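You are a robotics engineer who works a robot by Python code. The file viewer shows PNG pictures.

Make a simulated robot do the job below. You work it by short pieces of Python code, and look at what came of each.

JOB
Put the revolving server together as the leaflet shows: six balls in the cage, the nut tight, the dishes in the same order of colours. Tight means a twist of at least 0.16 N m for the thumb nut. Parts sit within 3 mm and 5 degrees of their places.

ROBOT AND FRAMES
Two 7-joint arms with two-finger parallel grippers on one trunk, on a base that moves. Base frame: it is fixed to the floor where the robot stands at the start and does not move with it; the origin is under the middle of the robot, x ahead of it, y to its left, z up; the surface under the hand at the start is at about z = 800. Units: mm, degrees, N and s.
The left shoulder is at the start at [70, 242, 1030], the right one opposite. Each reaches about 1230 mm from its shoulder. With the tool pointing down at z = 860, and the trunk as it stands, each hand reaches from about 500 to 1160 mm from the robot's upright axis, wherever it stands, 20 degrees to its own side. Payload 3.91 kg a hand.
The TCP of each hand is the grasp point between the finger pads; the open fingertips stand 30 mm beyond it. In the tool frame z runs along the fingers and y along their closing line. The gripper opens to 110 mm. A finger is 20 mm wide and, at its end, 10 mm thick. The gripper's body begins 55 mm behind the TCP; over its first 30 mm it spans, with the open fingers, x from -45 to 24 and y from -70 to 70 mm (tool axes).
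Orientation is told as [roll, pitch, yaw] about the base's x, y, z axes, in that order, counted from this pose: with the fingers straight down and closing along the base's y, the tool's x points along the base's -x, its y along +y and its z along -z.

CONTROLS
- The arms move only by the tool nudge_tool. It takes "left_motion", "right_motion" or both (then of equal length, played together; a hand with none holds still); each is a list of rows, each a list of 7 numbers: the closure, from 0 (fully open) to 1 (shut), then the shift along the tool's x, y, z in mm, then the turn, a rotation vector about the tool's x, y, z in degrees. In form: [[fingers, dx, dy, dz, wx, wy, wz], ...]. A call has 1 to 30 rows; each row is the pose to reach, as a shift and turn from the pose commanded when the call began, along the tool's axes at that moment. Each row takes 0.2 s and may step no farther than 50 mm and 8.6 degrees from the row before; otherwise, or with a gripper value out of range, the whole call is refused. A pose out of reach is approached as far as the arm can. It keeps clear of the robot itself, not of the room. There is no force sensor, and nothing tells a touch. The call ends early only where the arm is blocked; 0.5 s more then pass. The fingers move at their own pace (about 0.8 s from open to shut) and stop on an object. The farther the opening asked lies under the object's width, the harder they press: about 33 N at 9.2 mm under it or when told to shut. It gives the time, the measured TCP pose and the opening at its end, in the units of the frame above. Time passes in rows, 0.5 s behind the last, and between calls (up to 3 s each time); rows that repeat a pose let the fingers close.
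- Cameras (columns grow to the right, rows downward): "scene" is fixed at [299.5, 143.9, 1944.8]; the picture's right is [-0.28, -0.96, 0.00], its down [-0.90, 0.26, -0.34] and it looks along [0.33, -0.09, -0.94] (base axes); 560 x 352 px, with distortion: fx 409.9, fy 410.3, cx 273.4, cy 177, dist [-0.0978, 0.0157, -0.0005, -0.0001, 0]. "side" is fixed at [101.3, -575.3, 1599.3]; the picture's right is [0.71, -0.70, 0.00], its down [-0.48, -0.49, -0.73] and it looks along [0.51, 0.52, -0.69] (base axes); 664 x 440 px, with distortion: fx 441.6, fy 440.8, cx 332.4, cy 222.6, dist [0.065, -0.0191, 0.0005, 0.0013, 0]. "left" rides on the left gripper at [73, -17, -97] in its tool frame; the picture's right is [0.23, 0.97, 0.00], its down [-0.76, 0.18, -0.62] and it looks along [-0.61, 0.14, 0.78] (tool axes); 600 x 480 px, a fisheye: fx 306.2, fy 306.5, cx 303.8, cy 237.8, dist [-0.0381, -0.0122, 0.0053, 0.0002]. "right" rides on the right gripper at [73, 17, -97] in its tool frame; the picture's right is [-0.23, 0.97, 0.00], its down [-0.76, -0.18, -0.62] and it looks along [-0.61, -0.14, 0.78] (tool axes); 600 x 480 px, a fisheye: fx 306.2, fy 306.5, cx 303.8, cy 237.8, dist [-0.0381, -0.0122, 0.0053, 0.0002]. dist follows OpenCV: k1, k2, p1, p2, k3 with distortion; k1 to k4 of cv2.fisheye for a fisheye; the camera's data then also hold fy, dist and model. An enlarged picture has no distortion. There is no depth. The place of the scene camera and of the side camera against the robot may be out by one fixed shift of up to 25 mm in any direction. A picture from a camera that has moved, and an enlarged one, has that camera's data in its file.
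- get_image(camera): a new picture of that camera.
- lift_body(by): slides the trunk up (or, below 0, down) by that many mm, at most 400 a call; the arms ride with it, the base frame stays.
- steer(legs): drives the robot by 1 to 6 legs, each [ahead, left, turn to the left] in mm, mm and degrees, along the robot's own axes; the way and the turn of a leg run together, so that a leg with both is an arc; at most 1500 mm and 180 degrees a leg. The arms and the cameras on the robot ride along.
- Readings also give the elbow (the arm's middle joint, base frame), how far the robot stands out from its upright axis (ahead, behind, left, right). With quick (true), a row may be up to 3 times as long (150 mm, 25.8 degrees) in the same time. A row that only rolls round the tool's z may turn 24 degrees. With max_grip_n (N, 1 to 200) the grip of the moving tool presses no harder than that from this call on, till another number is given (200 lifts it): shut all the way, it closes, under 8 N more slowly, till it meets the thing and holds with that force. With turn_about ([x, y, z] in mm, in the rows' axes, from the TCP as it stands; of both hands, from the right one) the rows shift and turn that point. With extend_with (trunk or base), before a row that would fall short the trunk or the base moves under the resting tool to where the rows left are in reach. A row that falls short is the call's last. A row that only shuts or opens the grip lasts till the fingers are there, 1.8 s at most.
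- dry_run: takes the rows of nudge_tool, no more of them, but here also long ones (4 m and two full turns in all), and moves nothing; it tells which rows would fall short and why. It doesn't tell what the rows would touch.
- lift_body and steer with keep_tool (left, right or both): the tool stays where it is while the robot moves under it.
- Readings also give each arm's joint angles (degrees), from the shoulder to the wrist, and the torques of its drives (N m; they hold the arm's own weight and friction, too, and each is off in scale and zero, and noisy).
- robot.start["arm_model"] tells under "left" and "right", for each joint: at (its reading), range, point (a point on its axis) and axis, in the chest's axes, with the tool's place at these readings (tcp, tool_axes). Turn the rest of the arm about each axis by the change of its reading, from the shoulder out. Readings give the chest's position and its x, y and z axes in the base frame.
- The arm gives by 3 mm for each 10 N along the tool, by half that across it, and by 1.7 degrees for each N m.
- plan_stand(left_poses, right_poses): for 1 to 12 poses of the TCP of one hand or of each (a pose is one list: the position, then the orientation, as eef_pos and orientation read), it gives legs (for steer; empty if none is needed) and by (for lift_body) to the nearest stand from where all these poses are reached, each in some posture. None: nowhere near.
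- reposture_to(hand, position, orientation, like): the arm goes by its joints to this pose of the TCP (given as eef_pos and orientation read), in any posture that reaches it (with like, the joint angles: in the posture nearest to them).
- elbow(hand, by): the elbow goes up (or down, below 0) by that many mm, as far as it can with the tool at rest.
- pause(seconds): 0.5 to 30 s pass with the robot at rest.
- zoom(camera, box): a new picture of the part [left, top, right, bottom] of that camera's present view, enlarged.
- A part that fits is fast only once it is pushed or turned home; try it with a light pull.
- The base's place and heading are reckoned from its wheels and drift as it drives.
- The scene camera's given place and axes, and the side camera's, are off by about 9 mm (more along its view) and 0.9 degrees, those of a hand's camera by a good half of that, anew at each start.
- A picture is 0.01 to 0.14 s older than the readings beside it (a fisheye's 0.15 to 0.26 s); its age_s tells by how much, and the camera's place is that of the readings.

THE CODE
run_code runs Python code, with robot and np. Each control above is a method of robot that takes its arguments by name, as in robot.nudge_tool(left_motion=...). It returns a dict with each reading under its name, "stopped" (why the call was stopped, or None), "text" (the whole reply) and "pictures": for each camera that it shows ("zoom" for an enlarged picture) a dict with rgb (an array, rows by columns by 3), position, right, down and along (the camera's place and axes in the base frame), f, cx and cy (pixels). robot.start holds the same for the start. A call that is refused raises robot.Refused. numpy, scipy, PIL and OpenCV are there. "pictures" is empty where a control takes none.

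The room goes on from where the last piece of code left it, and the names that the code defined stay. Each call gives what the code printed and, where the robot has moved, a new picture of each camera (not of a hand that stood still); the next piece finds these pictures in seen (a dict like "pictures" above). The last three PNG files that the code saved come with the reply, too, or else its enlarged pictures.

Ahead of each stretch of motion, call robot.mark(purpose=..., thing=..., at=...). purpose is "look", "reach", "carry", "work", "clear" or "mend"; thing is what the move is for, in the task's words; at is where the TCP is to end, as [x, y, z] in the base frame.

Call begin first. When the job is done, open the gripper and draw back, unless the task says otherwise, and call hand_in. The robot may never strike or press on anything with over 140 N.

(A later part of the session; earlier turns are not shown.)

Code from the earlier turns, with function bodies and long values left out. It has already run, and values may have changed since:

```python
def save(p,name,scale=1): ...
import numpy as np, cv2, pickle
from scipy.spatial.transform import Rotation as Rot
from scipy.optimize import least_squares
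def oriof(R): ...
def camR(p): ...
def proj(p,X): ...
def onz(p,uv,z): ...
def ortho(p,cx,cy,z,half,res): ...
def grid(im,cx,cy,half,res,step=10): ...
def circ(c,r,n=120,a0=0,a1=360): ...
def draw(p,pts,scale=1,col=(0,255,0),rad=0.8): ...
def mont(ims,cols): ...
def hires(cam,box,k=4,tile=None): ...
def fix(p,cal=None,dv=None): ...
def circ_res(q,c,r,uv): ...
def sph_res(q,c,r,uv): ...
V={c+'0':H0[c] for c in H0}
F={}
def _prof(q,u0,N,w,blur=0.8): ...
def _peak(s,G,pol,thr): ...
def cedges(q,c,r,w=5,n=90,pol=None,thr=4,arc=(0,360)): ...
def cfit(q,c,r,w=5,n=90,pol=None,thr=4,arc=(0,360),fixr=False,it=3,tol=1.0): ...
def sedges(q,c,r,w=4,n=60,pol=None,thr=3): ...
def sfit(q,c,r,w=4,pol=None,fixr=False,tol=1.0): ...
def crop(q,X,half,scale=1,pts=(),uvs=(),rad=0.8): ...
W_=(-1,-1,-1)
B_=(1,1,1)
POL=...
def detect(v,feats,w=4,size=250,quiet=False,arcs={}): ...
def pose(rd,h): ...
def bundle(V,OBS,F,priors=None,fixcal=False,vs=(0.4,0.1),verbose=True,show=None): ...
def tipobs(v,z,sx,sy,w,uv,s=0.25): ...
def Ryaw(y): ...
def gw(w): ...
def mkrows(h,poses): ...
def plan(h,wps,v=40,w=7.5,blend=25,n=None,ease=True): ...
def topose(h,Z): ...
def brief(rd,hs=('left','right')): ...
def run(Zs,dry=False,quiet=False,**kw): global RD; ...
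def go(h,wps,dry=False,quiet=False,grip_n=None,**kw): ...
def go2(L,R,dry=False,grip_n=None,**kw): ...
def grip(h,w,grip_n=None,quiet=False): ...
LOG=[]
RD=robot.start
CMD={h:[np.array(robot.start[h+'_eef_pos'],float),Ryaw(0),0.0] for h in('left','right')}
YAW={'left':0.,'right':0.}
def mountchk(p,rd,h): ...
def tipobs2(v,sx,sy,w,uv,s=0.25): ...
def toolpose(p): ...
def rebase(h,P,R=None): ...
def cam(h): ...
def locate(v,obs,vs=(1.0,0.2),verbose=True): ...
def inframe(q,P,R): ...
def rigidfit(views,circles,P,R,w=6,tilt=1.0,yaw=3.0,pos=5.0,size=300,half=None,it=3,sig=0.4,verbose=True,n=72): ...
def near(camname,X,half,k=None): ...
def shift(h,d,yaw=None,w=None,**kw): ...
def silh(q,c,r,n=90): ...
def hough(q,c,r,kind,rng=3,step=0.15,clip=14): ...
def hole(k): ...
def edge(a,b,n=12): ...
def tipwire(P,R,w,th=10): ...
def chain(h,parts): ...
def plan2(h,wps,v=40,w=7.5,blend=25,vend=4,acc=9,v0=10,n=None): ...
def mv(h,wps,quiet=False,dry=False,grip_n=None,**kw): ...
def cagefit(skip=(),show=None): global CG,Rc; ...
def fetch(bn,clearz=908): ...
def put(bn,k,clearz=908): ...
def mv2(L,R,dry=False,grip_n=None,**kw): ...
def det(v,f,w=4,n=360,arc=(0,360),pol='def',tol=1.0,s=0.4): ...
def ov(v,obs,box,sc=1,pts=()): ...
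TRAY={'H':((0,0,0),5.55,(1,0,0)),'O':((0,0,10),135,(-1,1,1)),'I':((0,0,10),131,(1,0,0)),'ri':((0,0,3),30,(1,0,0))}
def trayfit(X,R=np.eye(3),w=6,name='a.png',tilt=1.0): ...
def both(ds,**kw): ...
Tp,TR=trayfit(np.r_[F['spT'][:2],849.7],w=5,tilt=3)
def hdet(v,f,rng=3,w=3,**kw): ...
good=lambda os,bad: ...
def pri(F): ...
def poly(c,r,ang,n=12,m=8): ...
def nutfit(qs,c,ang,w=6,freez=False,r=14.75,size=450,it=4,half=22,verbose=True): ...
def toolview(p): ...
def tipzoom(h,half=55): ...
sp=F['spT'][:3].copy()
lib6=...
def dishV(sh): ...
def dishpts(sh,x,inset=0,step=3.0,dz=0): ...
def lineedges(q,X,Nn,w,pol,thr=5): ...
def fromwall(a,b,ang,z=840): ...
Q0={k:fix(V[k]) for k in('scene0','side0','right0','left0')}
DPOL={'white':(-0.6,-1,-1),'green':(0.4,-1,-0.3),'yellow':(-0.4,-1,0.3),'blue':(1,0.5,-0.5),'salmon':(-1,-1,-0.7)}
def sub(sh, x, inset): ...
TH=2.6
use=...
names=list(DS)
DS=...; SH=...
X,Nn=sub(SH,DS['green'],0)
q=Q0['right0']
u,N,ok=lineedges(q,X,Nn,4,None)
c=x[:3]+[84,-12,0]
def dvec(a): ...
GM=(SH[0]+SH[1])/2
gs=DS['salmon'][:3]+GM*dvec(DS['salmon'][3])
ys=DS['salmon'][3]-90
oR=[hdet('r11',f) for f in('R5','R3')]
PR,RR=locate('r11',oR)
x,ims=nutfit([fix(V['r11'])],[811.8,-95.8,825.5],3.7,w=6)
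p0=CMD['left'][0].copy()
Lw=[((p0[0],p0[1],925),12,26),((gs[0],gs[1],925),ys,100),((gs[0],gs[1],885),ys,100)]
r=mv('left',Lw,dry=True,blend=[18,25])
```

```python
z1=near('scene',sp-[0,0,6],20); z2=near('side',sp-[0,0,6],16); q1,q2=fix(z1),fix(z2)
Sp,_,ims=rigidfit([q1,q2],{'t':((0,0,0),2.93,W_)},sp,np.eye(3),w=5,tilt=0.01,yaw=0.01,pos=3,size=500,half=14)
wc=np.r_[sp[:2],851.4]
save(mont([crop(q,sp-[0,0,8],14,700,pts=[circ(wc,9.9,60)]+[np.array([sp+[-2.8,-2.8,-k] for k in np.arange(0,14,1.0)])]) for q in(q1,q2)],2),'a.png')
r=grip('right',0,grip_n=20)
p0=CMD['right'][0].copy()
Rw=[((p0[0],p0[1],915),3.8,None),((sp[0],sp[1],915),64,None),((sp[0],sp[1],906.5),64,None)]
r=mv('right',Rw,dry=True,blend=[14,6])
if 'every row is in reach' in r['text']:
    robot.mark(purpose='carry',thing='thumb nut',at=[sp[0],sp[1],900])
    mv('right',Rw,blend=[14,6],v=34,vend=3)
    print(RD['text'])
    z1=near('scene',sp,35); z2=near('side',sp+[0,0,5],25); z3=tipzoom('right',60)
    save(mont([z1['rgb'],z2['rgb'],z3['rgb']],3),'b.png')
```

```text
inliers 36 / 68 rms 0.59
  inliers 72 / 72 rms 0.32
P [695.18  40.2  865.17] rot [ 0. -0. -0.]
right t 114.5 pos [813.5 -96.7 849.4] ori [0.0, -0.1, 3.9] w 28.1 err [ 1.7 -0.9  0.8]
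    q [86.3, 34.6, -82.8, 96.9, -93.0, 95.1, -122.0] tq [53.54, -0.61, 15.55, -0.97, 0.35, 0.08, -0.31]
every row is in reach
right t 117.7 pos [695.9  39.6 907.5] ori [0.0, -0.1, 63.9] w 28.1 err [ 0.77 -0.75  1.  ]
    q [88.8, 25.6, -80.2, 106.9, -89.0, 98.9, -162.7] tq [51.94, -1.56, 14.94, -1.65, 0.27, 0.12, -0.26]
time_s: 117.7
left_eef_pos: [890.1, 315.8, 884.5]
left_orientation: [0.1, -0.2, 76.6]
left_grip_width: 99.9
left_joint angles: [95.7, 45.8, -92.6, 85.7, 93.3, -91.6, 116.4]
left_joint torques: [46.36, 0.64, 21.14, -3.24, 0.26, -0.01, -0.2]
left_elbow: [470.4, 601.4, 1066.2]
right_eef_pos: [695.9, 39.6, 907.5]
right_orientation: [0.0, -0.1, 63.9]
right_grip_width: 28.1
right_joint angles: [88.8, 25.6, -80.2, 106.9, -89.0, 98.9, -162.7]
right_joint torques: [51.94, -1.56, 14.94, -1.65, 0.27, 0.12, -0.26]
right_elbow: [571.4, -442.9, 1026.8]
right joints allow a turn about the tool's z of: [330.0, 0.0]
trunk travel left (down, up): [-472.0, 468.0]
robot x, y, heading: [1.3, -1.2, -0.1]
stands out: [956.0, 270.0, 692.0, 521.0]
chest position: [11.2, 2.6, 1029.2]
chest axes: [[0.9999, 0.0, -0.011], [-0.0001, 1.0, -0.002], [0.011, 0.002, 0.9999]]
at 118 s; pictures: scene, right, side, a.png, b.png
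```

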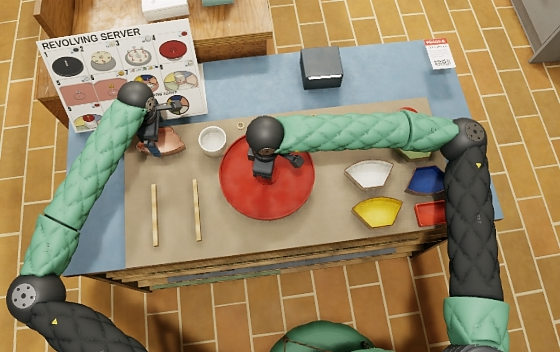

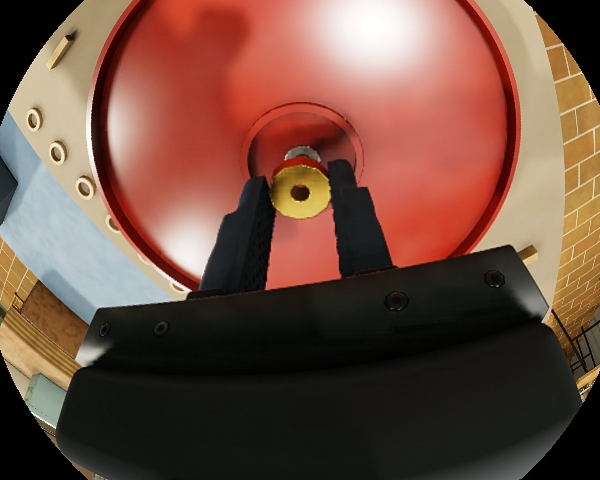

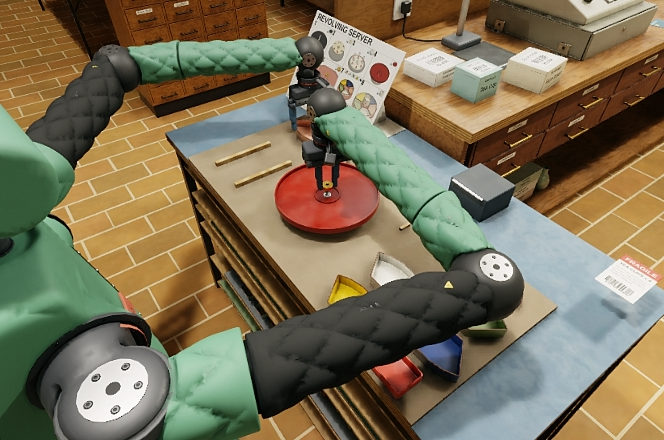

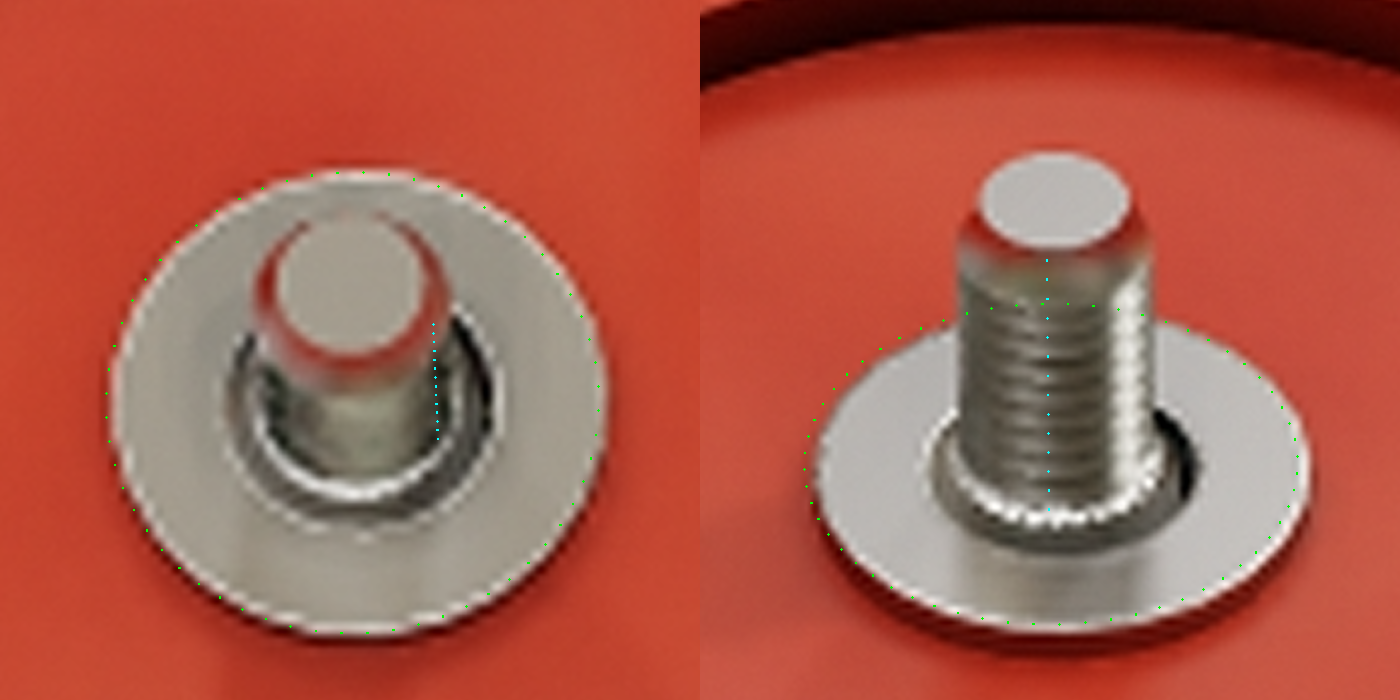

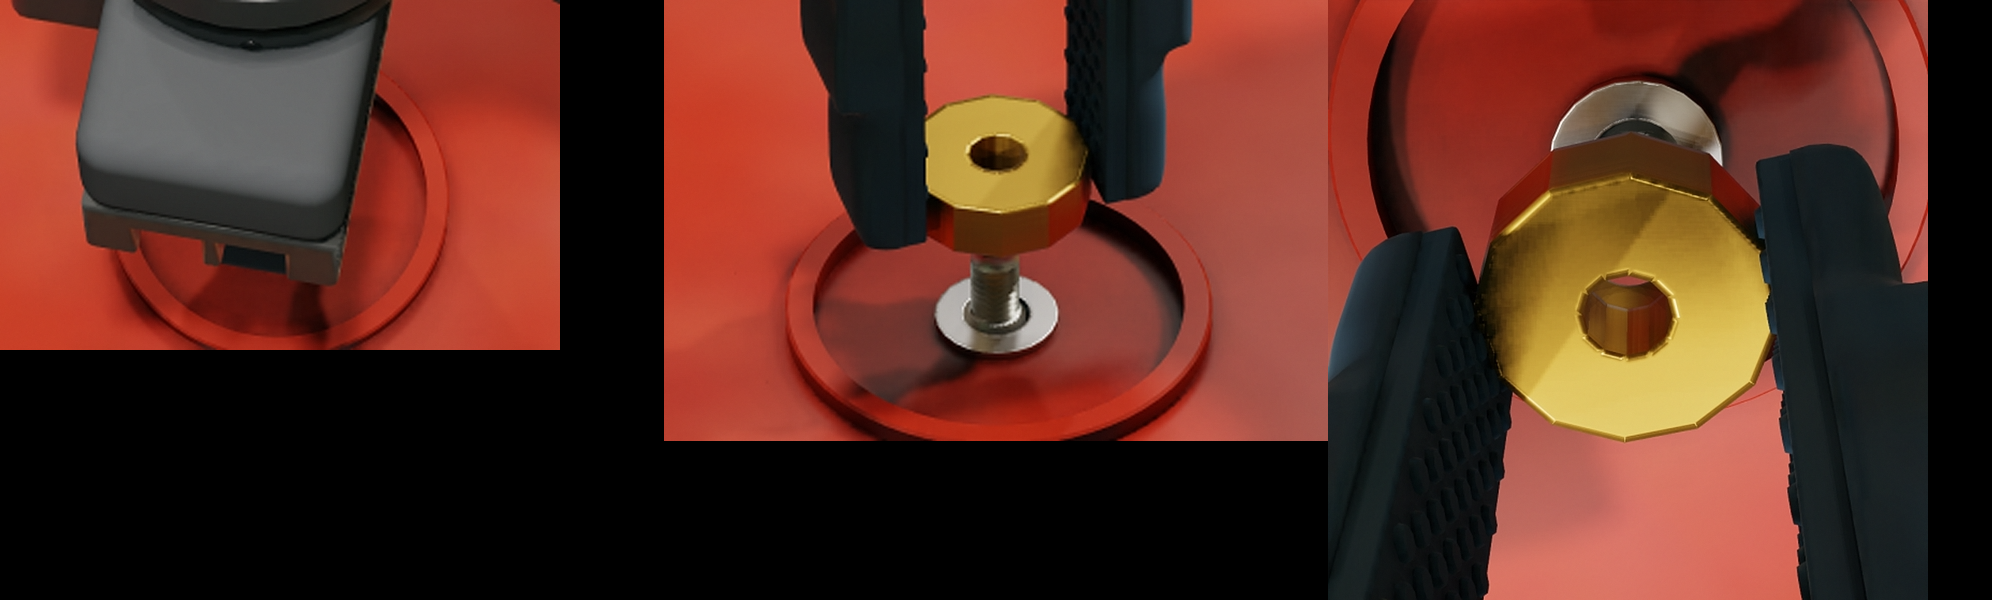

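```python
def traysee(name='a.png'):
    z1=near('scene',Tp,145); z2=near('side',Tp,125); z4=near('side',Tp,45)
    big={k:TRAY[k] for k in('O','I')}; sm={'ri':TRAY['ri']}
    return rigidfit([fix(z) for z in(z1,z2,z4)],[big,big,sm],Tp,np.eye(3),w=5,size=500,half=150,yaw=0.01,tilt=1,n=120)
Tp,TR,_=traysee()
F['tray2I']=np.r_[Tp[:2],Tp[2]+10,131]; F['tray2O']=np.r_[Tp[:2],Tp[2]+10,135]; F['ring2']=np.r_[Tp[:2],Tp[2]+4,30]; POL['ring2']=(1,0,0)
F['wash2']=np.r_[695.05,40.05,851.35,9.95]; POL['wash2']=(0,-1,-1)
V['r12']=hires('right',[10,0,540,300],tile=(135,150))
IM=[]; o=[hdet('r12',f) for f in('R6','R5','R4')]; locate('r12',o)
o+=[det('r12','tray2O',6,pol=(-1,1,1),tol=1.5),det('r12','tray2I',5,tol=1.5),det('r12','ring2',6,n=120,tol=1.5)]
PR,RR=locate('r12',o)
z3['dv']=V['r12']['dv']
xn,ims=nutfit([fix(z3),fix(z2)],PR+[0,0,-23.6],64,w=10,freez=True,size=600)
print('nut-sp',xn[:3]-sp,'nut in tool',Rot.from_euler('z',-64,degrees=True).apply(xn[:3]-PR))
ims.append(crop(fix(z3),F['wash2'][:3],18,600,pts=[circ(F['wash2'][:3],9.95,60)]))
save(mont(ims,3),'a.png'); save(ov('r12',o,[10,0,540,300],0.8),'b.png')
```

```text
inliers 155 / 168 rms 0.23
  inliers 115 / 125 rms 0.30
  inliers 83 / 83 rms 0.22
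P [695.59  39.74 849.54] rot [-0.01  0.09 -0.  ]
r12 R6 d [-0.91 -0.23] r 7.36 n 90 rms 0.08
r12 R5 d [-1.05 -0.48] r 7.41 n 90 rms 0.12
r12 R4 d [-1.16 -0.65] r 7.37 n 90 rms 0.07
r12 dv [-0.17  0.76  0.79  0.07 -0.07 -0.02] cost 1.2 tool [695.89  39.99 907.78] [-0.06 -0.19 63.95]
r12 tray2O d [-0.11  0.03] r 134.99 n 126 rms 0.23
r12 tray2I d [-0.12  0.03] r 130.97 n 183 rms 0.21
r12 ring2 d [-0.14 -0.03] r 29.97 n 70 rms 0.15
r12 dv [-0.02  0.74  0.8   0.07 -0.05 -0.03] cost 3.2 tool [696.03  39.97 907.79] [-0.04 -0.19 63.94]
nut [696.93  40.85 882.55  64.45] med res 0.55
nut-sp [ 1.8   0.5  17.21] nut in tool [  1.18  -0.42 -25.24]
at 118 s; pictures: a.png, b.png
```

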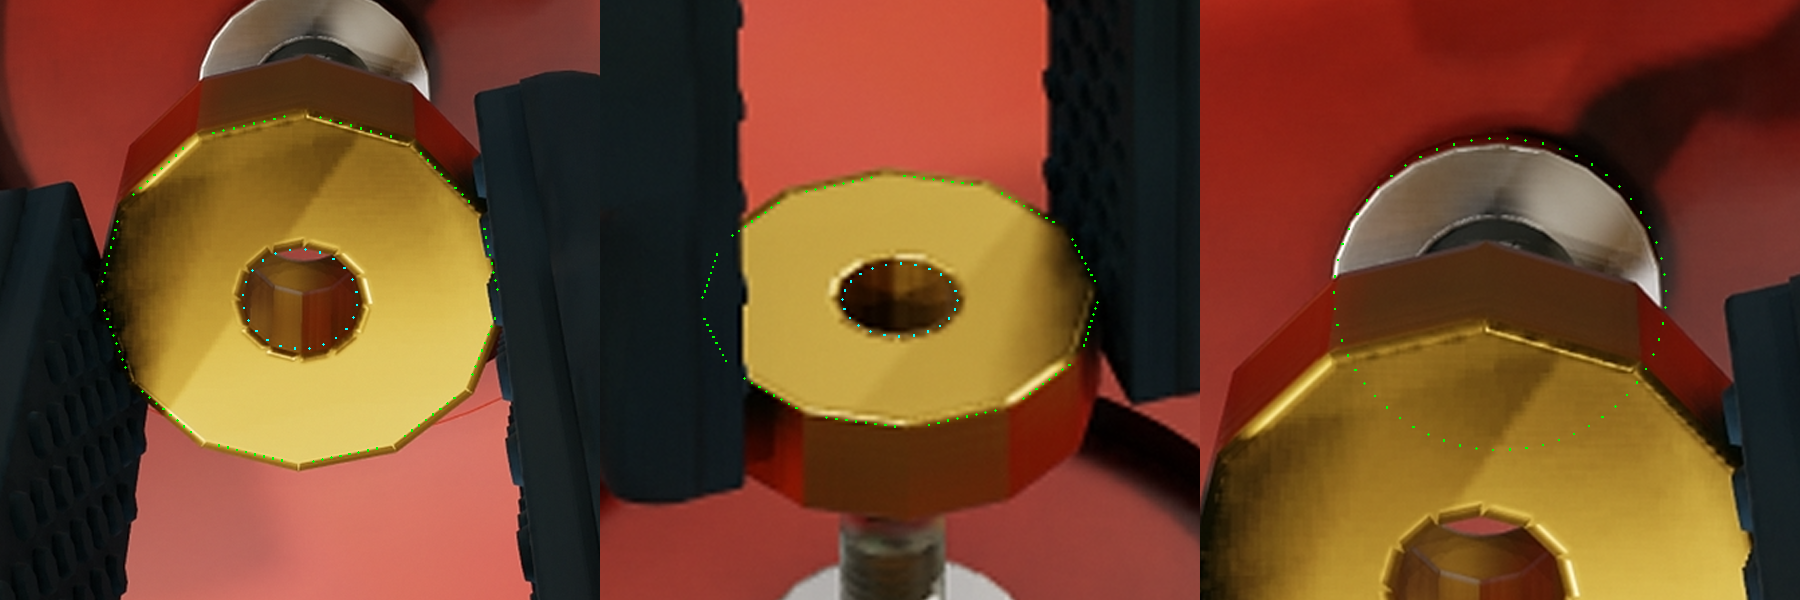

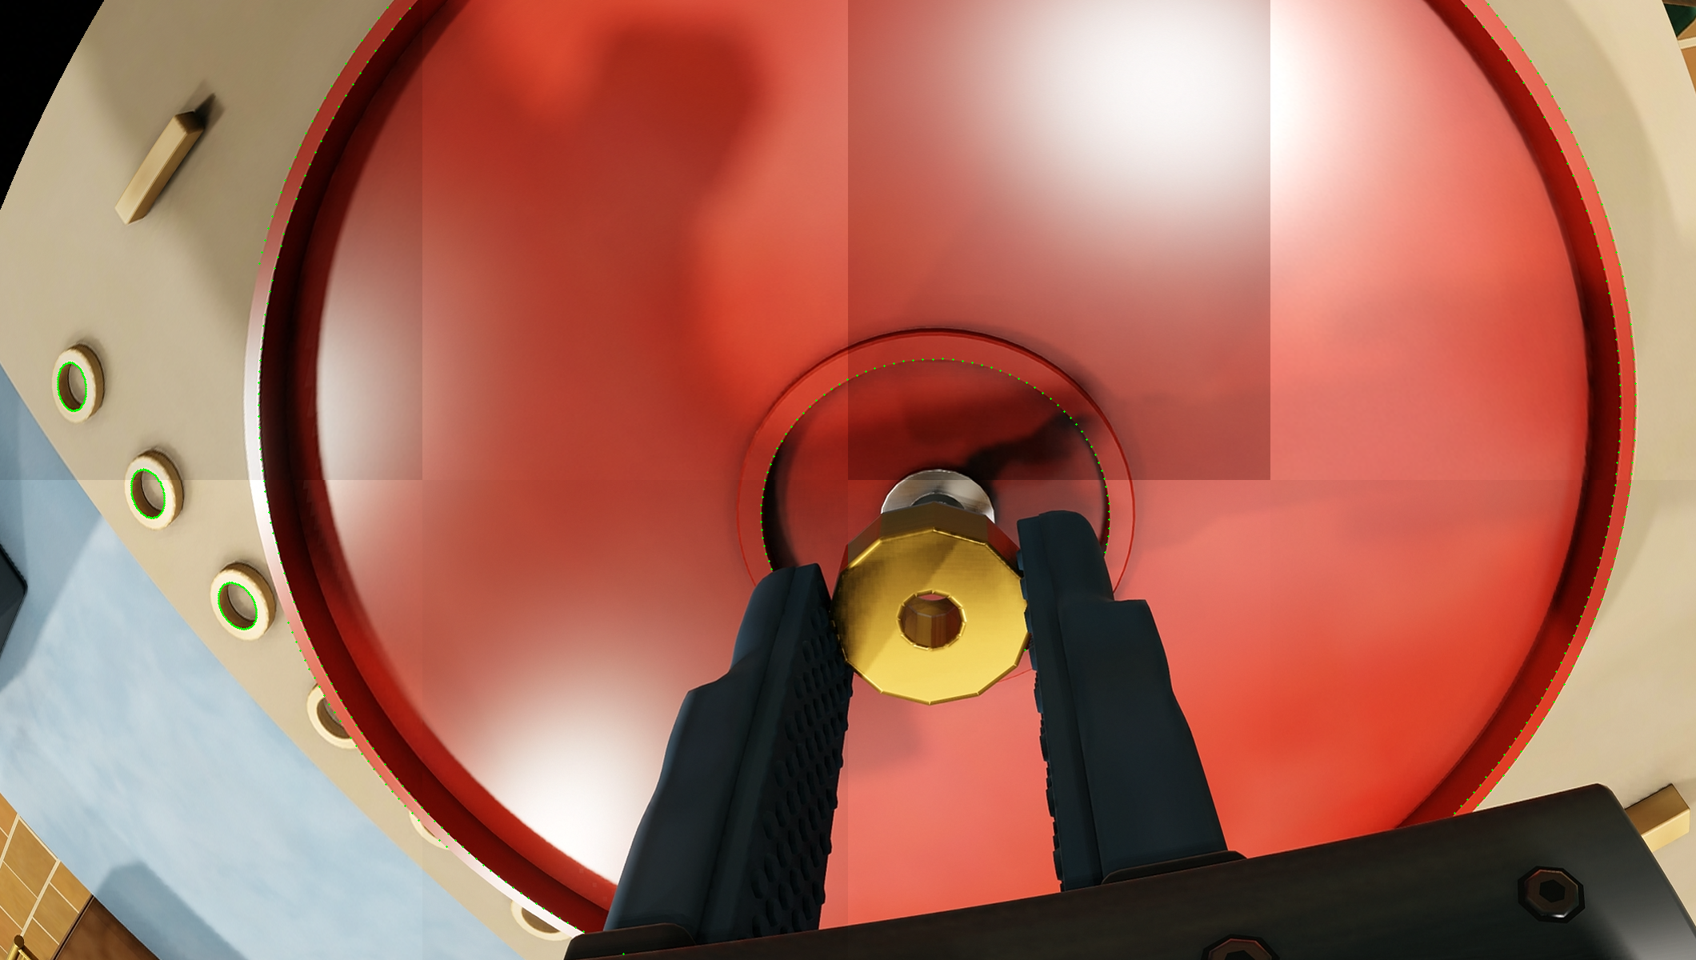

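```python
for zz in(884.2,883.5,882.8):
    a,_=nutfit([fix(z3)],np.r_[xn[:2],zz],64,w=10,verbose=False); b,_=nutfit([fix(z2)],np.r_[xn[:2]-0.7,zz],64,w=8,verbose=False)
    c1=cfit(fix(z3),a[:3],4.75,6,pol=None,tol=1.5); c2=cfit(fix(z2),b[:3],4.2,4,pol=B_)
    print(zz,a,b,c1[0],c1[1],c2[0],c2[1])
c=cfit(fix(z3),F['wash2'][:3],9.95,6,pol=(0,-1,-1),arc=(190,290),fixr=True); print('washer by hand',c[0])
c=cfit(fix(z2),F['wash2'][:3],9.95,4,pol=(0,-1,-1)); print('washer by side',c[0],c[1])
```

```text
884.2 [696.52  39.96 884.2   65.24] [695.37  39.62 884.2   66.44] [696.28  40.15 884.2 ] 4.727995480316079 [695.64  39.58 884.2 ] 4.604698058655427
883.5 [696.7   40.26 883.5   65.2 ] [695.96  40.24 883.5   66.22] [696.55  40.46 883.5 ] 4.755325147128961 [696.23  40.21 883.5 ] 4.606008842312006
882.8 [696.89  40.67 882.8   64.37] [696.55  40.86 882.8   66.13] [696.82  40.77 882.8 ] 4.7819860695312135 [696.83  40.83 882.8 ] 4.613142969289554
washer by hand [695.43  40.12 851.35]
washer by side [695.24  39.76 851.35] 9.909705737773226
at 118 s; pictures: none, as the robot has not moved
```

```python
def handloc(name,full=True):
    V[name]=hires('right',[60,0,545,290],tile=(165,145))
    o=[det(name,'ring2',10,n=120,tol=2)]; locate(name,o,vs=(1,0.1),verbose=False)
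    for w in(8,4):
        o=[det(name,'tray2O',w,pol=(-1,1,1),tol=1.5),det(name,'tray2I',w,tol=1.5),det(name,'ring2',4,n=120,tol=1.5)]
        P,R=locate(name,o,verbose=w==4)
    return P,R
p0=CMD['right'][0].copy(); d=np.array([-1.0,0.05,0])
mv('right',[(p0+d+[0,0,-2],None,None),(p0+d+[0,0,-7.5],None,None)],v=2.5,v0=2,acc=1,vend=1.2,blend=1)
PR,RR=handloc('r13')
z2=near('side',sp+[0,0,2],25); z3=tipzoom('right',60); z3['dv']=V['r13']['dv']
xn,ims=nutfit([toolview(z3)],[0.7,0,-24.3],0,w=10,size=600)
save(mont([z2['rgb'],ims[0]],2),'a.png')
```

```text
right t 119.7 pos [695.2  41.2 898. ] ori [-0.1, -0.1, 63.9] w 28.1 err [ 1.07  0.8  -1.  ]
    q [88.3, 25.7, -80.5, 107.3, -89.6, 98.5, -162.5] tq [51.3, -1.81, 14.72, -1.09, 0.67, -0.02, -0.25]
r13 ring2 d [-1.68 -0.62] r 29.71 n 84 rms 0.35
r13 tray2O d [0.06 0.05] r 134.87 n 121 rms 0.26
r13 tray2I d [0.01 0.03] r 130.84 n 172 rms 0.26
r13 ring2 d [-0.02 -0.01] r 29.99 n 82 rms 0.27
r13 tray2O d [0.03 0.01] r 135.02 n 121 rms 0.26
r13 tray2I d [-0.01 -0.01] r 130.98 n 172 rms 0.24
r13 ring2 d [-0.    0.01] r 30.01 n 83 rms 0.30
r13 dv [ 1.2   0.22  1.55 -0.05  0.01 -0.02] cost 3.6 tool [695.24  39.53 899.7 ] [-0.04 -0.09 63.97]
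nut [  0.54  -0.42 -24.3    0.26] med res 0.39
at 120 s; pictures: scene, right, side, a.png
```

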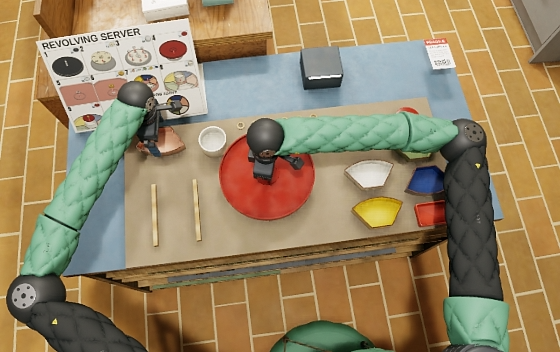

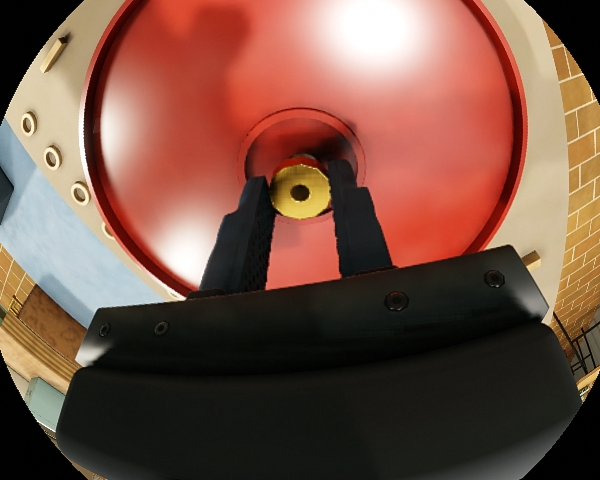

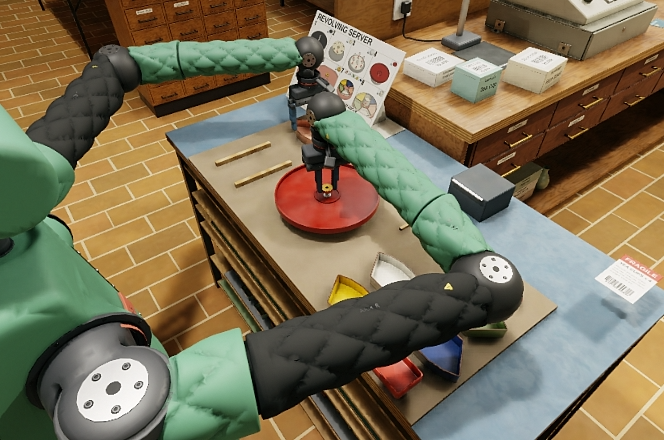

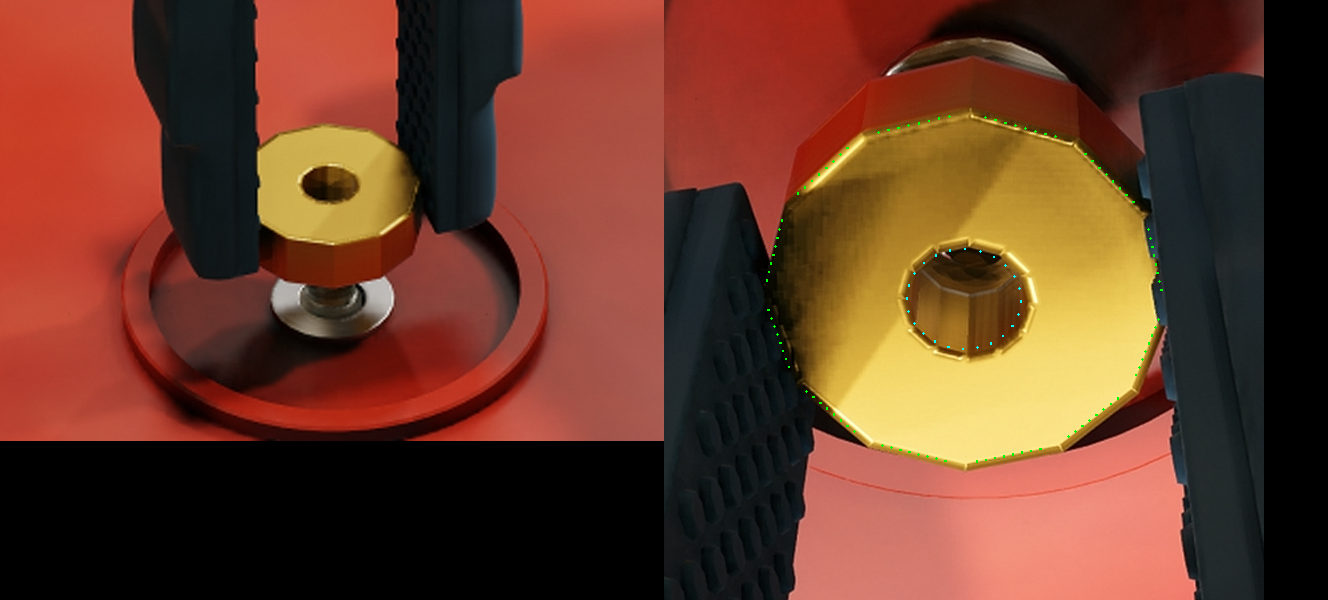

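```python
robot.mark(purpose='work',thing='thumb nut',at=[sp[0],sp[1],889])
import io,contextlib
def quietly(f,*a,**k):
    with contextlib.redirect_stdout(io.StringIO()): return f(*a,**k)
NV=[13]
def nutstate(name='a.png',zt=-24.3):
    NV[0]+=1; v='r%d'%NV[0]; P,R=quietly(handloc,v)
    z2=near('side',sp+[0,0,0],25); z3=tipzoom('right',60)
    xn,ims=nutfit([toolview(z3)],[0.5,0,zt],0,w=10,size=600,verbose=False)
    save(mont([z2['rgb'],ims[0]],2),name)
    print('tool',P,oriof(R),'cmd',CMD['right'][0],'nut in tool',xn); return P,R,xn
mv('right',[(CMD['right'][0]+[-0.3,0.4,-3],None,None)],v=1.2,v0=1.2,acc=1,vend=1)
PR,RR,xn=nutstate()
```

```text
right t 120.5 pos [695.4  41.4 895.9] ori [-0.1, -0.1, 63.9] w 28.1 err [ 1.57  0.6  -0.1 ]
    q [88.1, 25.7, -80.6, 107.2, -89.8, 98.4, -162.5] tq [50.72, -1.86, 14.84, -0.66, 0.43, -0.01, -0.26]
tool [694.45  40.07 897.06] [-0.05 -0.09 63.93] cmd [693.83  40.8  896.  ] nut in tool [  0.55  -0.45 -24.3    0.38]
at 121 s; pictures: scene, side, a.png
```

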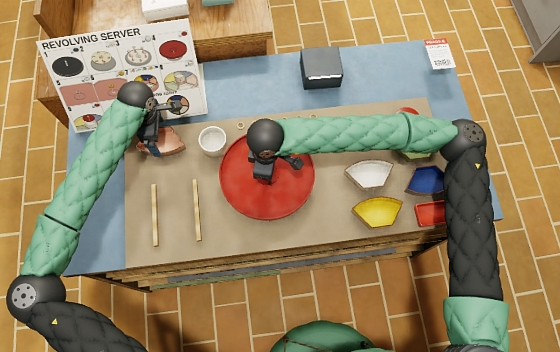

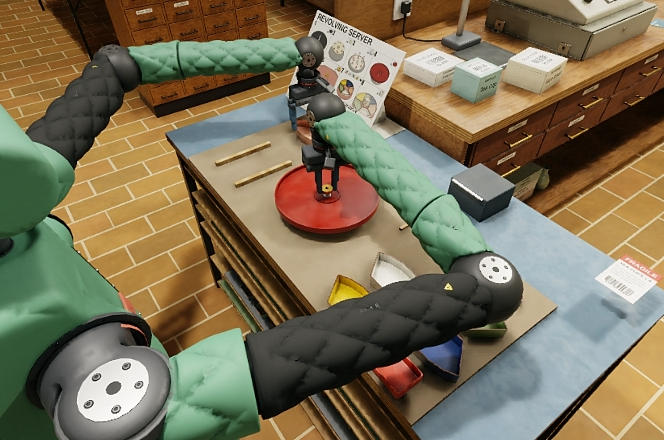

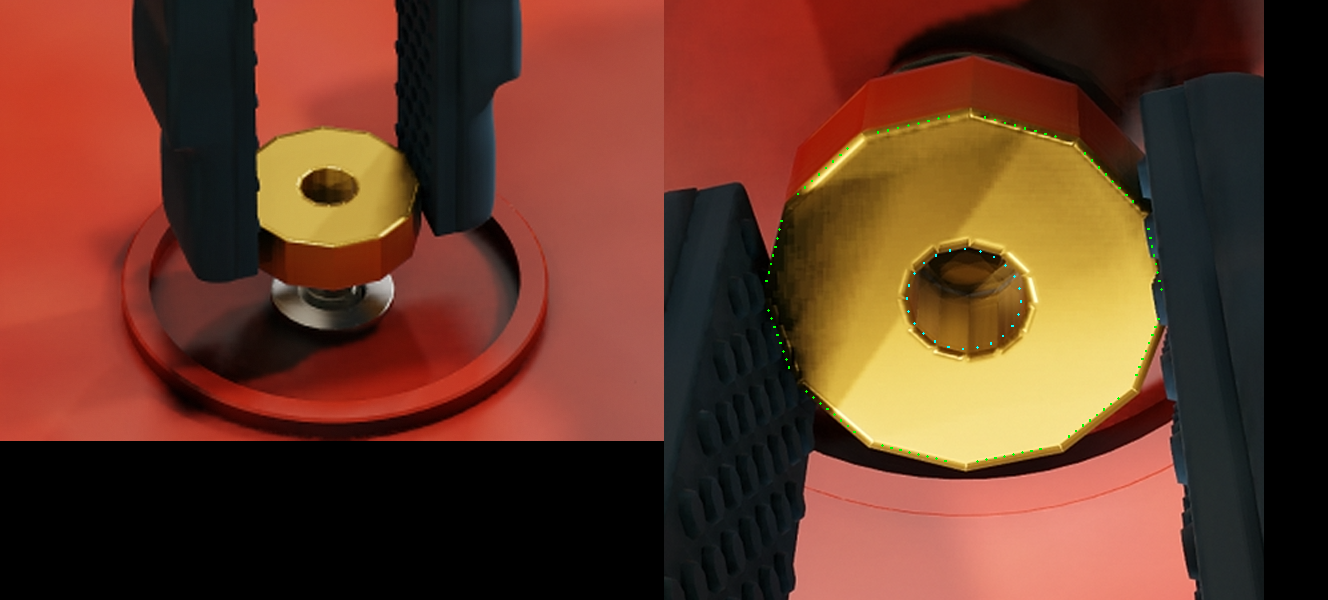

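```python
mv('right',[(CMD['right'][0]+[0,0,-2],None,None)],v=1.2,v0=1.2,acc=1,vend=1)
PR,RR,xn=nutstate()
```

```text
right t 121.2 pos [696.9  41.8 895. ] ori [-0.2, -0.1, 63.8] w 27.8 err [3.07 1.   1.  ]
    q [88.0, 25.7, -80.7, 107.3, -90.0, 98.3, -162.5] tq [49.82, -2.55, 13.58, 0.98, 1.29, -0.1, -0.3]
tool [694.88  40.14 894.88] [-0.12 -0.09 63.97] cmd [693.83  40.8  894.  ] nut in tool [  0.61  -0.6  -24.3    3.2 ]
at 121 s; pictures: scene, side, a.png
```

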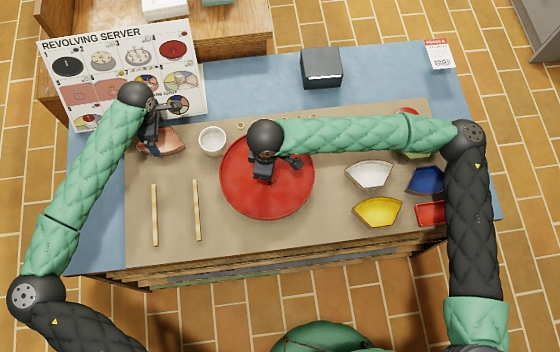

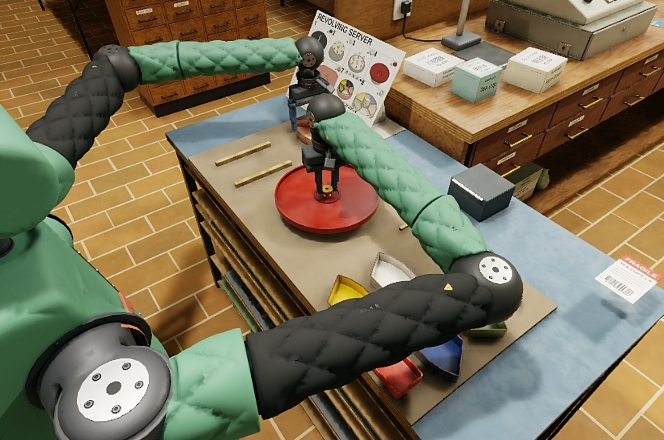

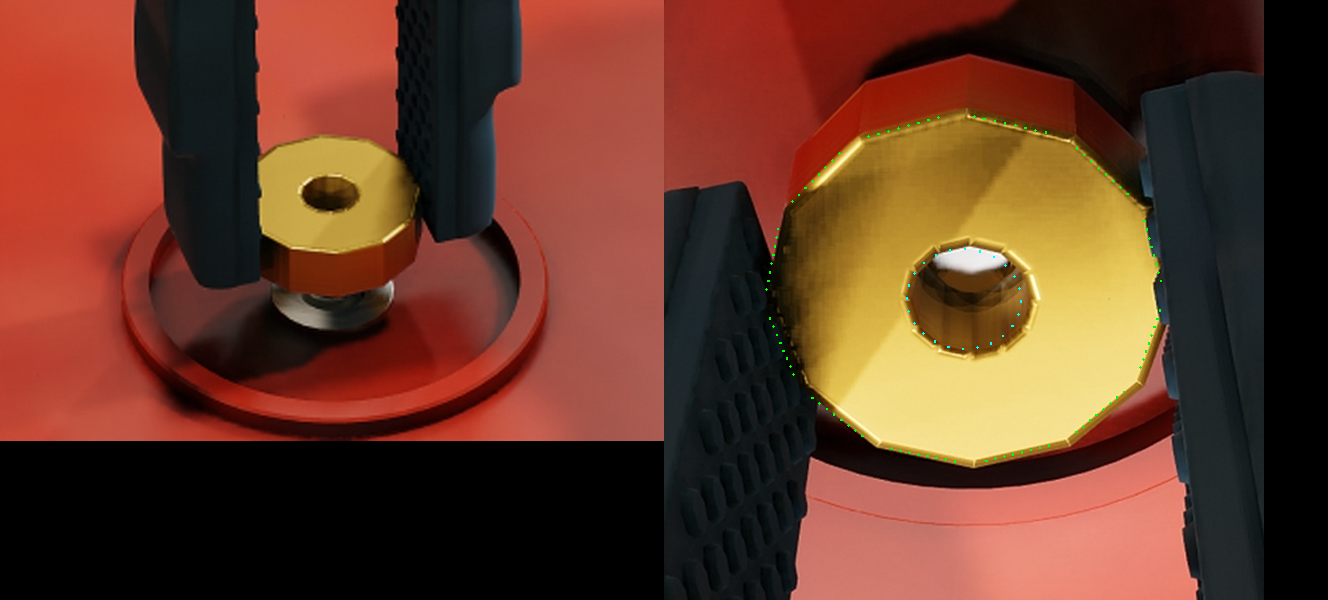

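```python
def ease(total,vmax=23.5,first=12,last=9):
    n=1
    while True:
        s=np.full(n,vmax); s[0]=min(first,vmax)
        if n>2: s[-2]=min(vmax,2*last); s[-1]=last
        if s.sum()>=abs(total): break
        n+=1
    return np.cumsum(s)/s.sum()*total
def roll(h,ths,dz,g,axis=(0,0),dxy=(0,0),quiet=False,grip_n=None):
    """ths: clockwise angles from now; dz: height change of each row; axis: turning point in the level tool frame"""
    global RD
    P0=CMD[h][0].copy(); y0=YAW[h]; Rz=lambda a:Rot.from_euler('z',a,degrees=True).as_matrix(); a3=np.r_[axis,0.]
    C=P0+Rz(y0)@a3; rows=[]; n=len(ths); g=np.broadcast_to(g,n); dz=np.broadcast_to(dz,n)
    for i,t in enumerate(ths):
        P=C-Rz(y0-t)@a3+np.r_[np.array(dxy)*min(1,(i+1)/2),dz[i]]
        rows.append([float(g[i])]+[float(v) for v in (P-P0)@CMD[h][1]]+[0.,0.,float(t)])
    ex={} if grip_n is None else {'max_grip_n':grip_n}
    r=robot.nudge_tool(**{h+'_motion':rows},**ex); RD=r
    YAW[h]=y0-ths[-1]; CMD[h]=[P,Ryaw(YAW[h]),float(g[-1])]; LOG.append({k:v for k,v in r.items() if k!='pictures'})
    if not quiet or r['stopped']: brief(r,[h])
    return r
ths=ease(326)
r=roll('right',ths,-np.minimum(1,np.arange(1,len(ths)+1)/3)*1.2-1.25*ths/360,1.0,axis=(0.5,-0.15),dxy=(0.6,0))
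PR,RR,xn=nutstate()
```

```text
right t 124.8 pos [695.4  40.3 893.5] ori [-0.4, 0.1, 98.0] w 27.2 err [ 0.7  -0.37  1.83]
    q [90.0, 26.0, -82.6, 107.2, -88.7, 96.7, 163.2] tq [47.08, -0.31, 12.13, -0.39, 0.74, 0.34, -0.39]
tool [694.99  40.2  893.56] [-0.24  0.02 98.2 ] cmd [694.7   40.67 891.67] nut in tool [  0.25  -0.25 -24.3    6.28]
at 125 s; pictures: scene, right, side, a.png
```

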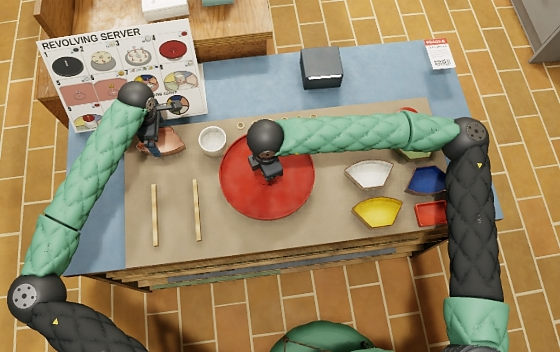

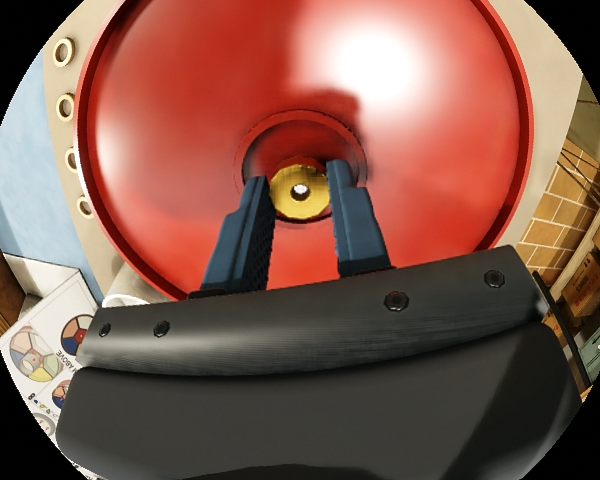

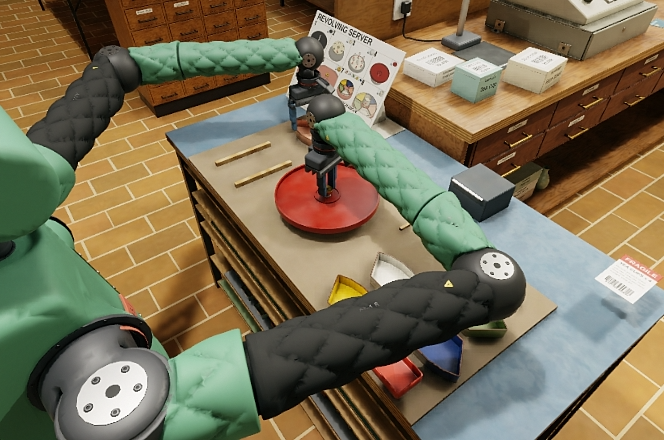

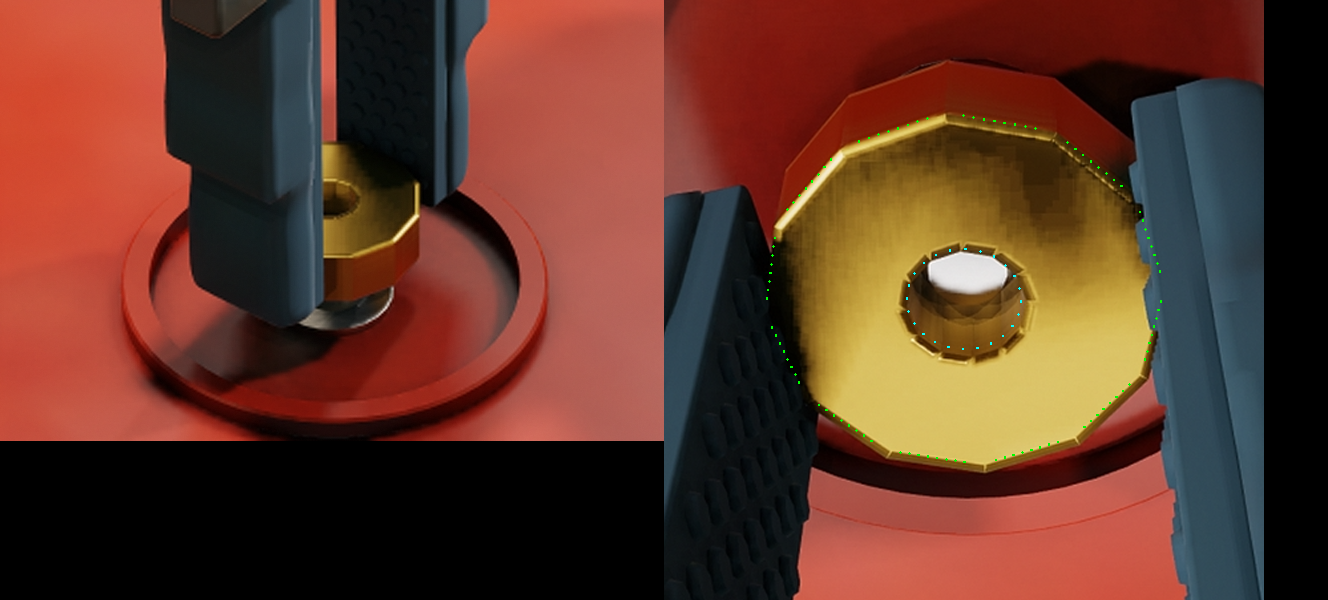

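```python
def windback(nutang,ztop,w=37,ymax=66):
    """open, roll back to the last flat before the wrist's limit; ztop: height of the nut's top"""
    y=nutang+30*np.floor((ymax-nutang)/30); tot=y-YAW['right']
    grip('right',w,quiet=True)
    ths=-ease(tot,first=14,last=10); k=np.minimum(1,np.arange(1,len(ths)+1)/4)
    tgt=np.array([AX[0],AX[1],ztop+24.3+ZO]); d=tgt-CMD['right'][0]
    return roll('right',ths,d[2]*k,gw(w),dxy=d[:2])
AX=np.array([694.75,40.9]); ZO=-0.9
nutang=YAW['right']+xn[3]; ztop=PR[2]-24.3
windback(nutang,ztop)
PR,RR,xn=nutstate()
```

```text
right t 128.9 pos [695.1  41.4 892.9] ori [-0.1, 0.2, 44.4] w 37.1 err [0.35 0.5  0.24]
    q [88.4, 25.6, -81.1, 107.0, -89.6, 98.3, -143.1] tq [51.05, -1.37, 14.37, -1.71, 0.22, 0.13, -0.16]
tool [695.35  40.25 893.06] [-0.13  0.19 44.54] cmd [694.75  40.9  892.66] nut in tool [  0.67   0.02 -24.3    4.31]
at 129 s; pictures: scene, right, side, a.png
```

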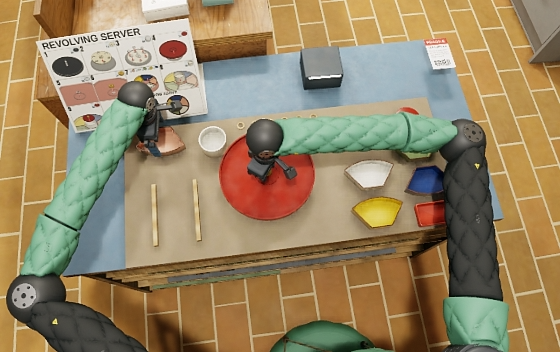

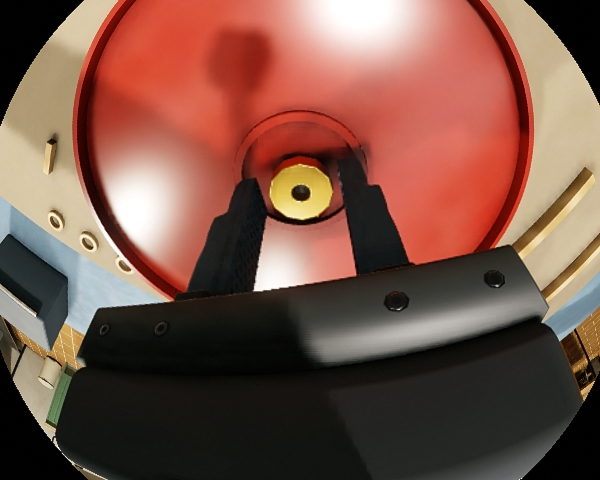

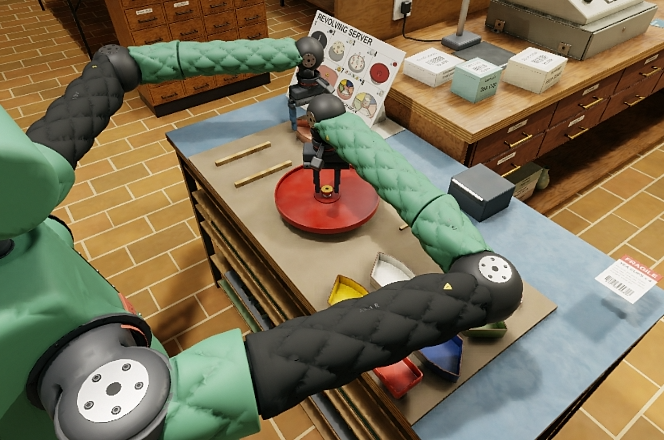

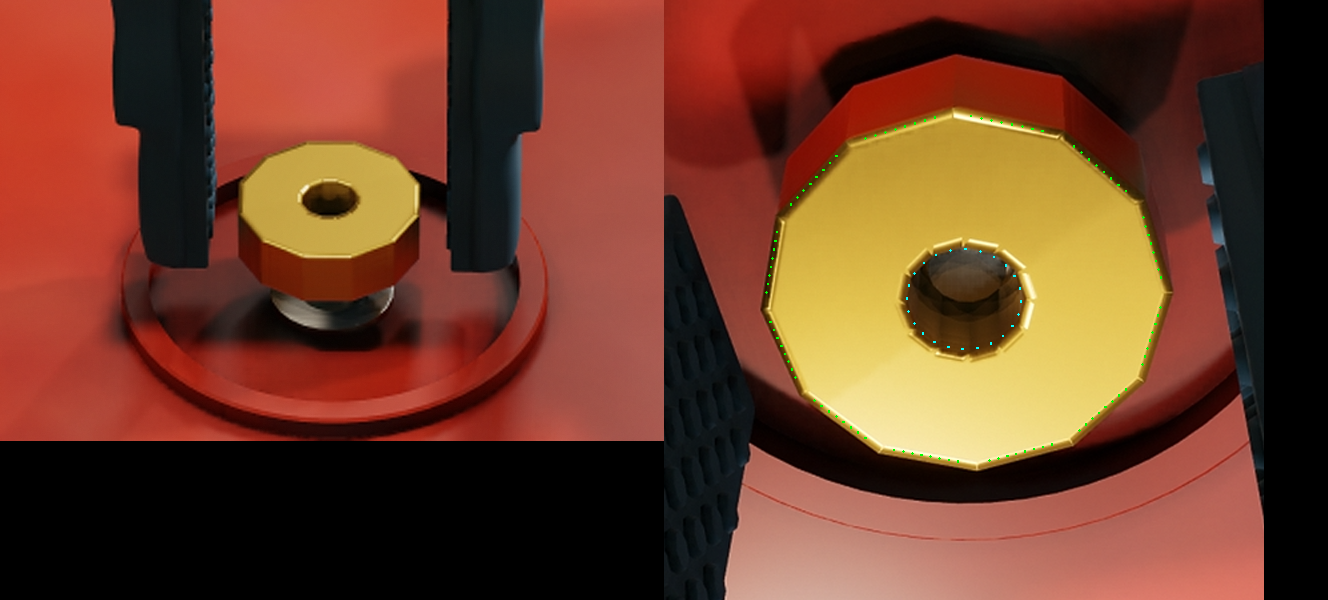

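```python
SPX=np.array([695.18,40.2])
def nutz(z0,ang):
    z2=near('side',np.r_[SPX,z0-4],20); q=fix(z2)
    x,ims=nutfit([q],np.r_[SPX,z0],ang,w=8,size=500,verbose=False)
    d=x[:3]-q['position']; d/=np.linalg.norm(d); t=np.dot(SPX-x[:2],d[:2])/np.dot(d[:2],d[:2]); X=x[:3]+t*d
    print('nut by side',X,'ang',x[3]); return X[2],x[3],ims[0]
zt,an,im=nutz(869,YAW['right']+4); save(im,'b.png')
def stroke(ymin=-264,pitch=1.25,force=12,tot=None):
    r=grip('right',0,grip_n=force,quiet=True); print('width',r['right_grip_width'],'t7',r['right_joint torques'][6])
    ths=ease(tot or YAW['right']-ymin)
    return roll('right',ths,-pitch*ths/360,1.0)
stroke()
PR,RR,xn=nutstate()
```

```text
nut by side [695.24  40.14 869.81] ang 46.59604991304157
width 28.4 t7 -0.32
right t 133.7 pos [695.1  41.6 890.9] ori [0.0, 0.1, 95.8] w 27.3 err [ 0.35  0.7  -0.69]
    q [89.9, 25.9, -82.7, 107.2, -88.6, 96.7, 165.5] tq [51.47, 0.35, 15.35, -0.7, 0.67, 0.54, -0.32]
tool [695.07  40.74 891.67] [-0.01 -0.05 95.88] cmd [694.75  40.9  891.59] nut in tool [  0.34  -0.44 -24.3   -5.91]
at 134 s; pictures: scene, right, side, b.png, a.png
```

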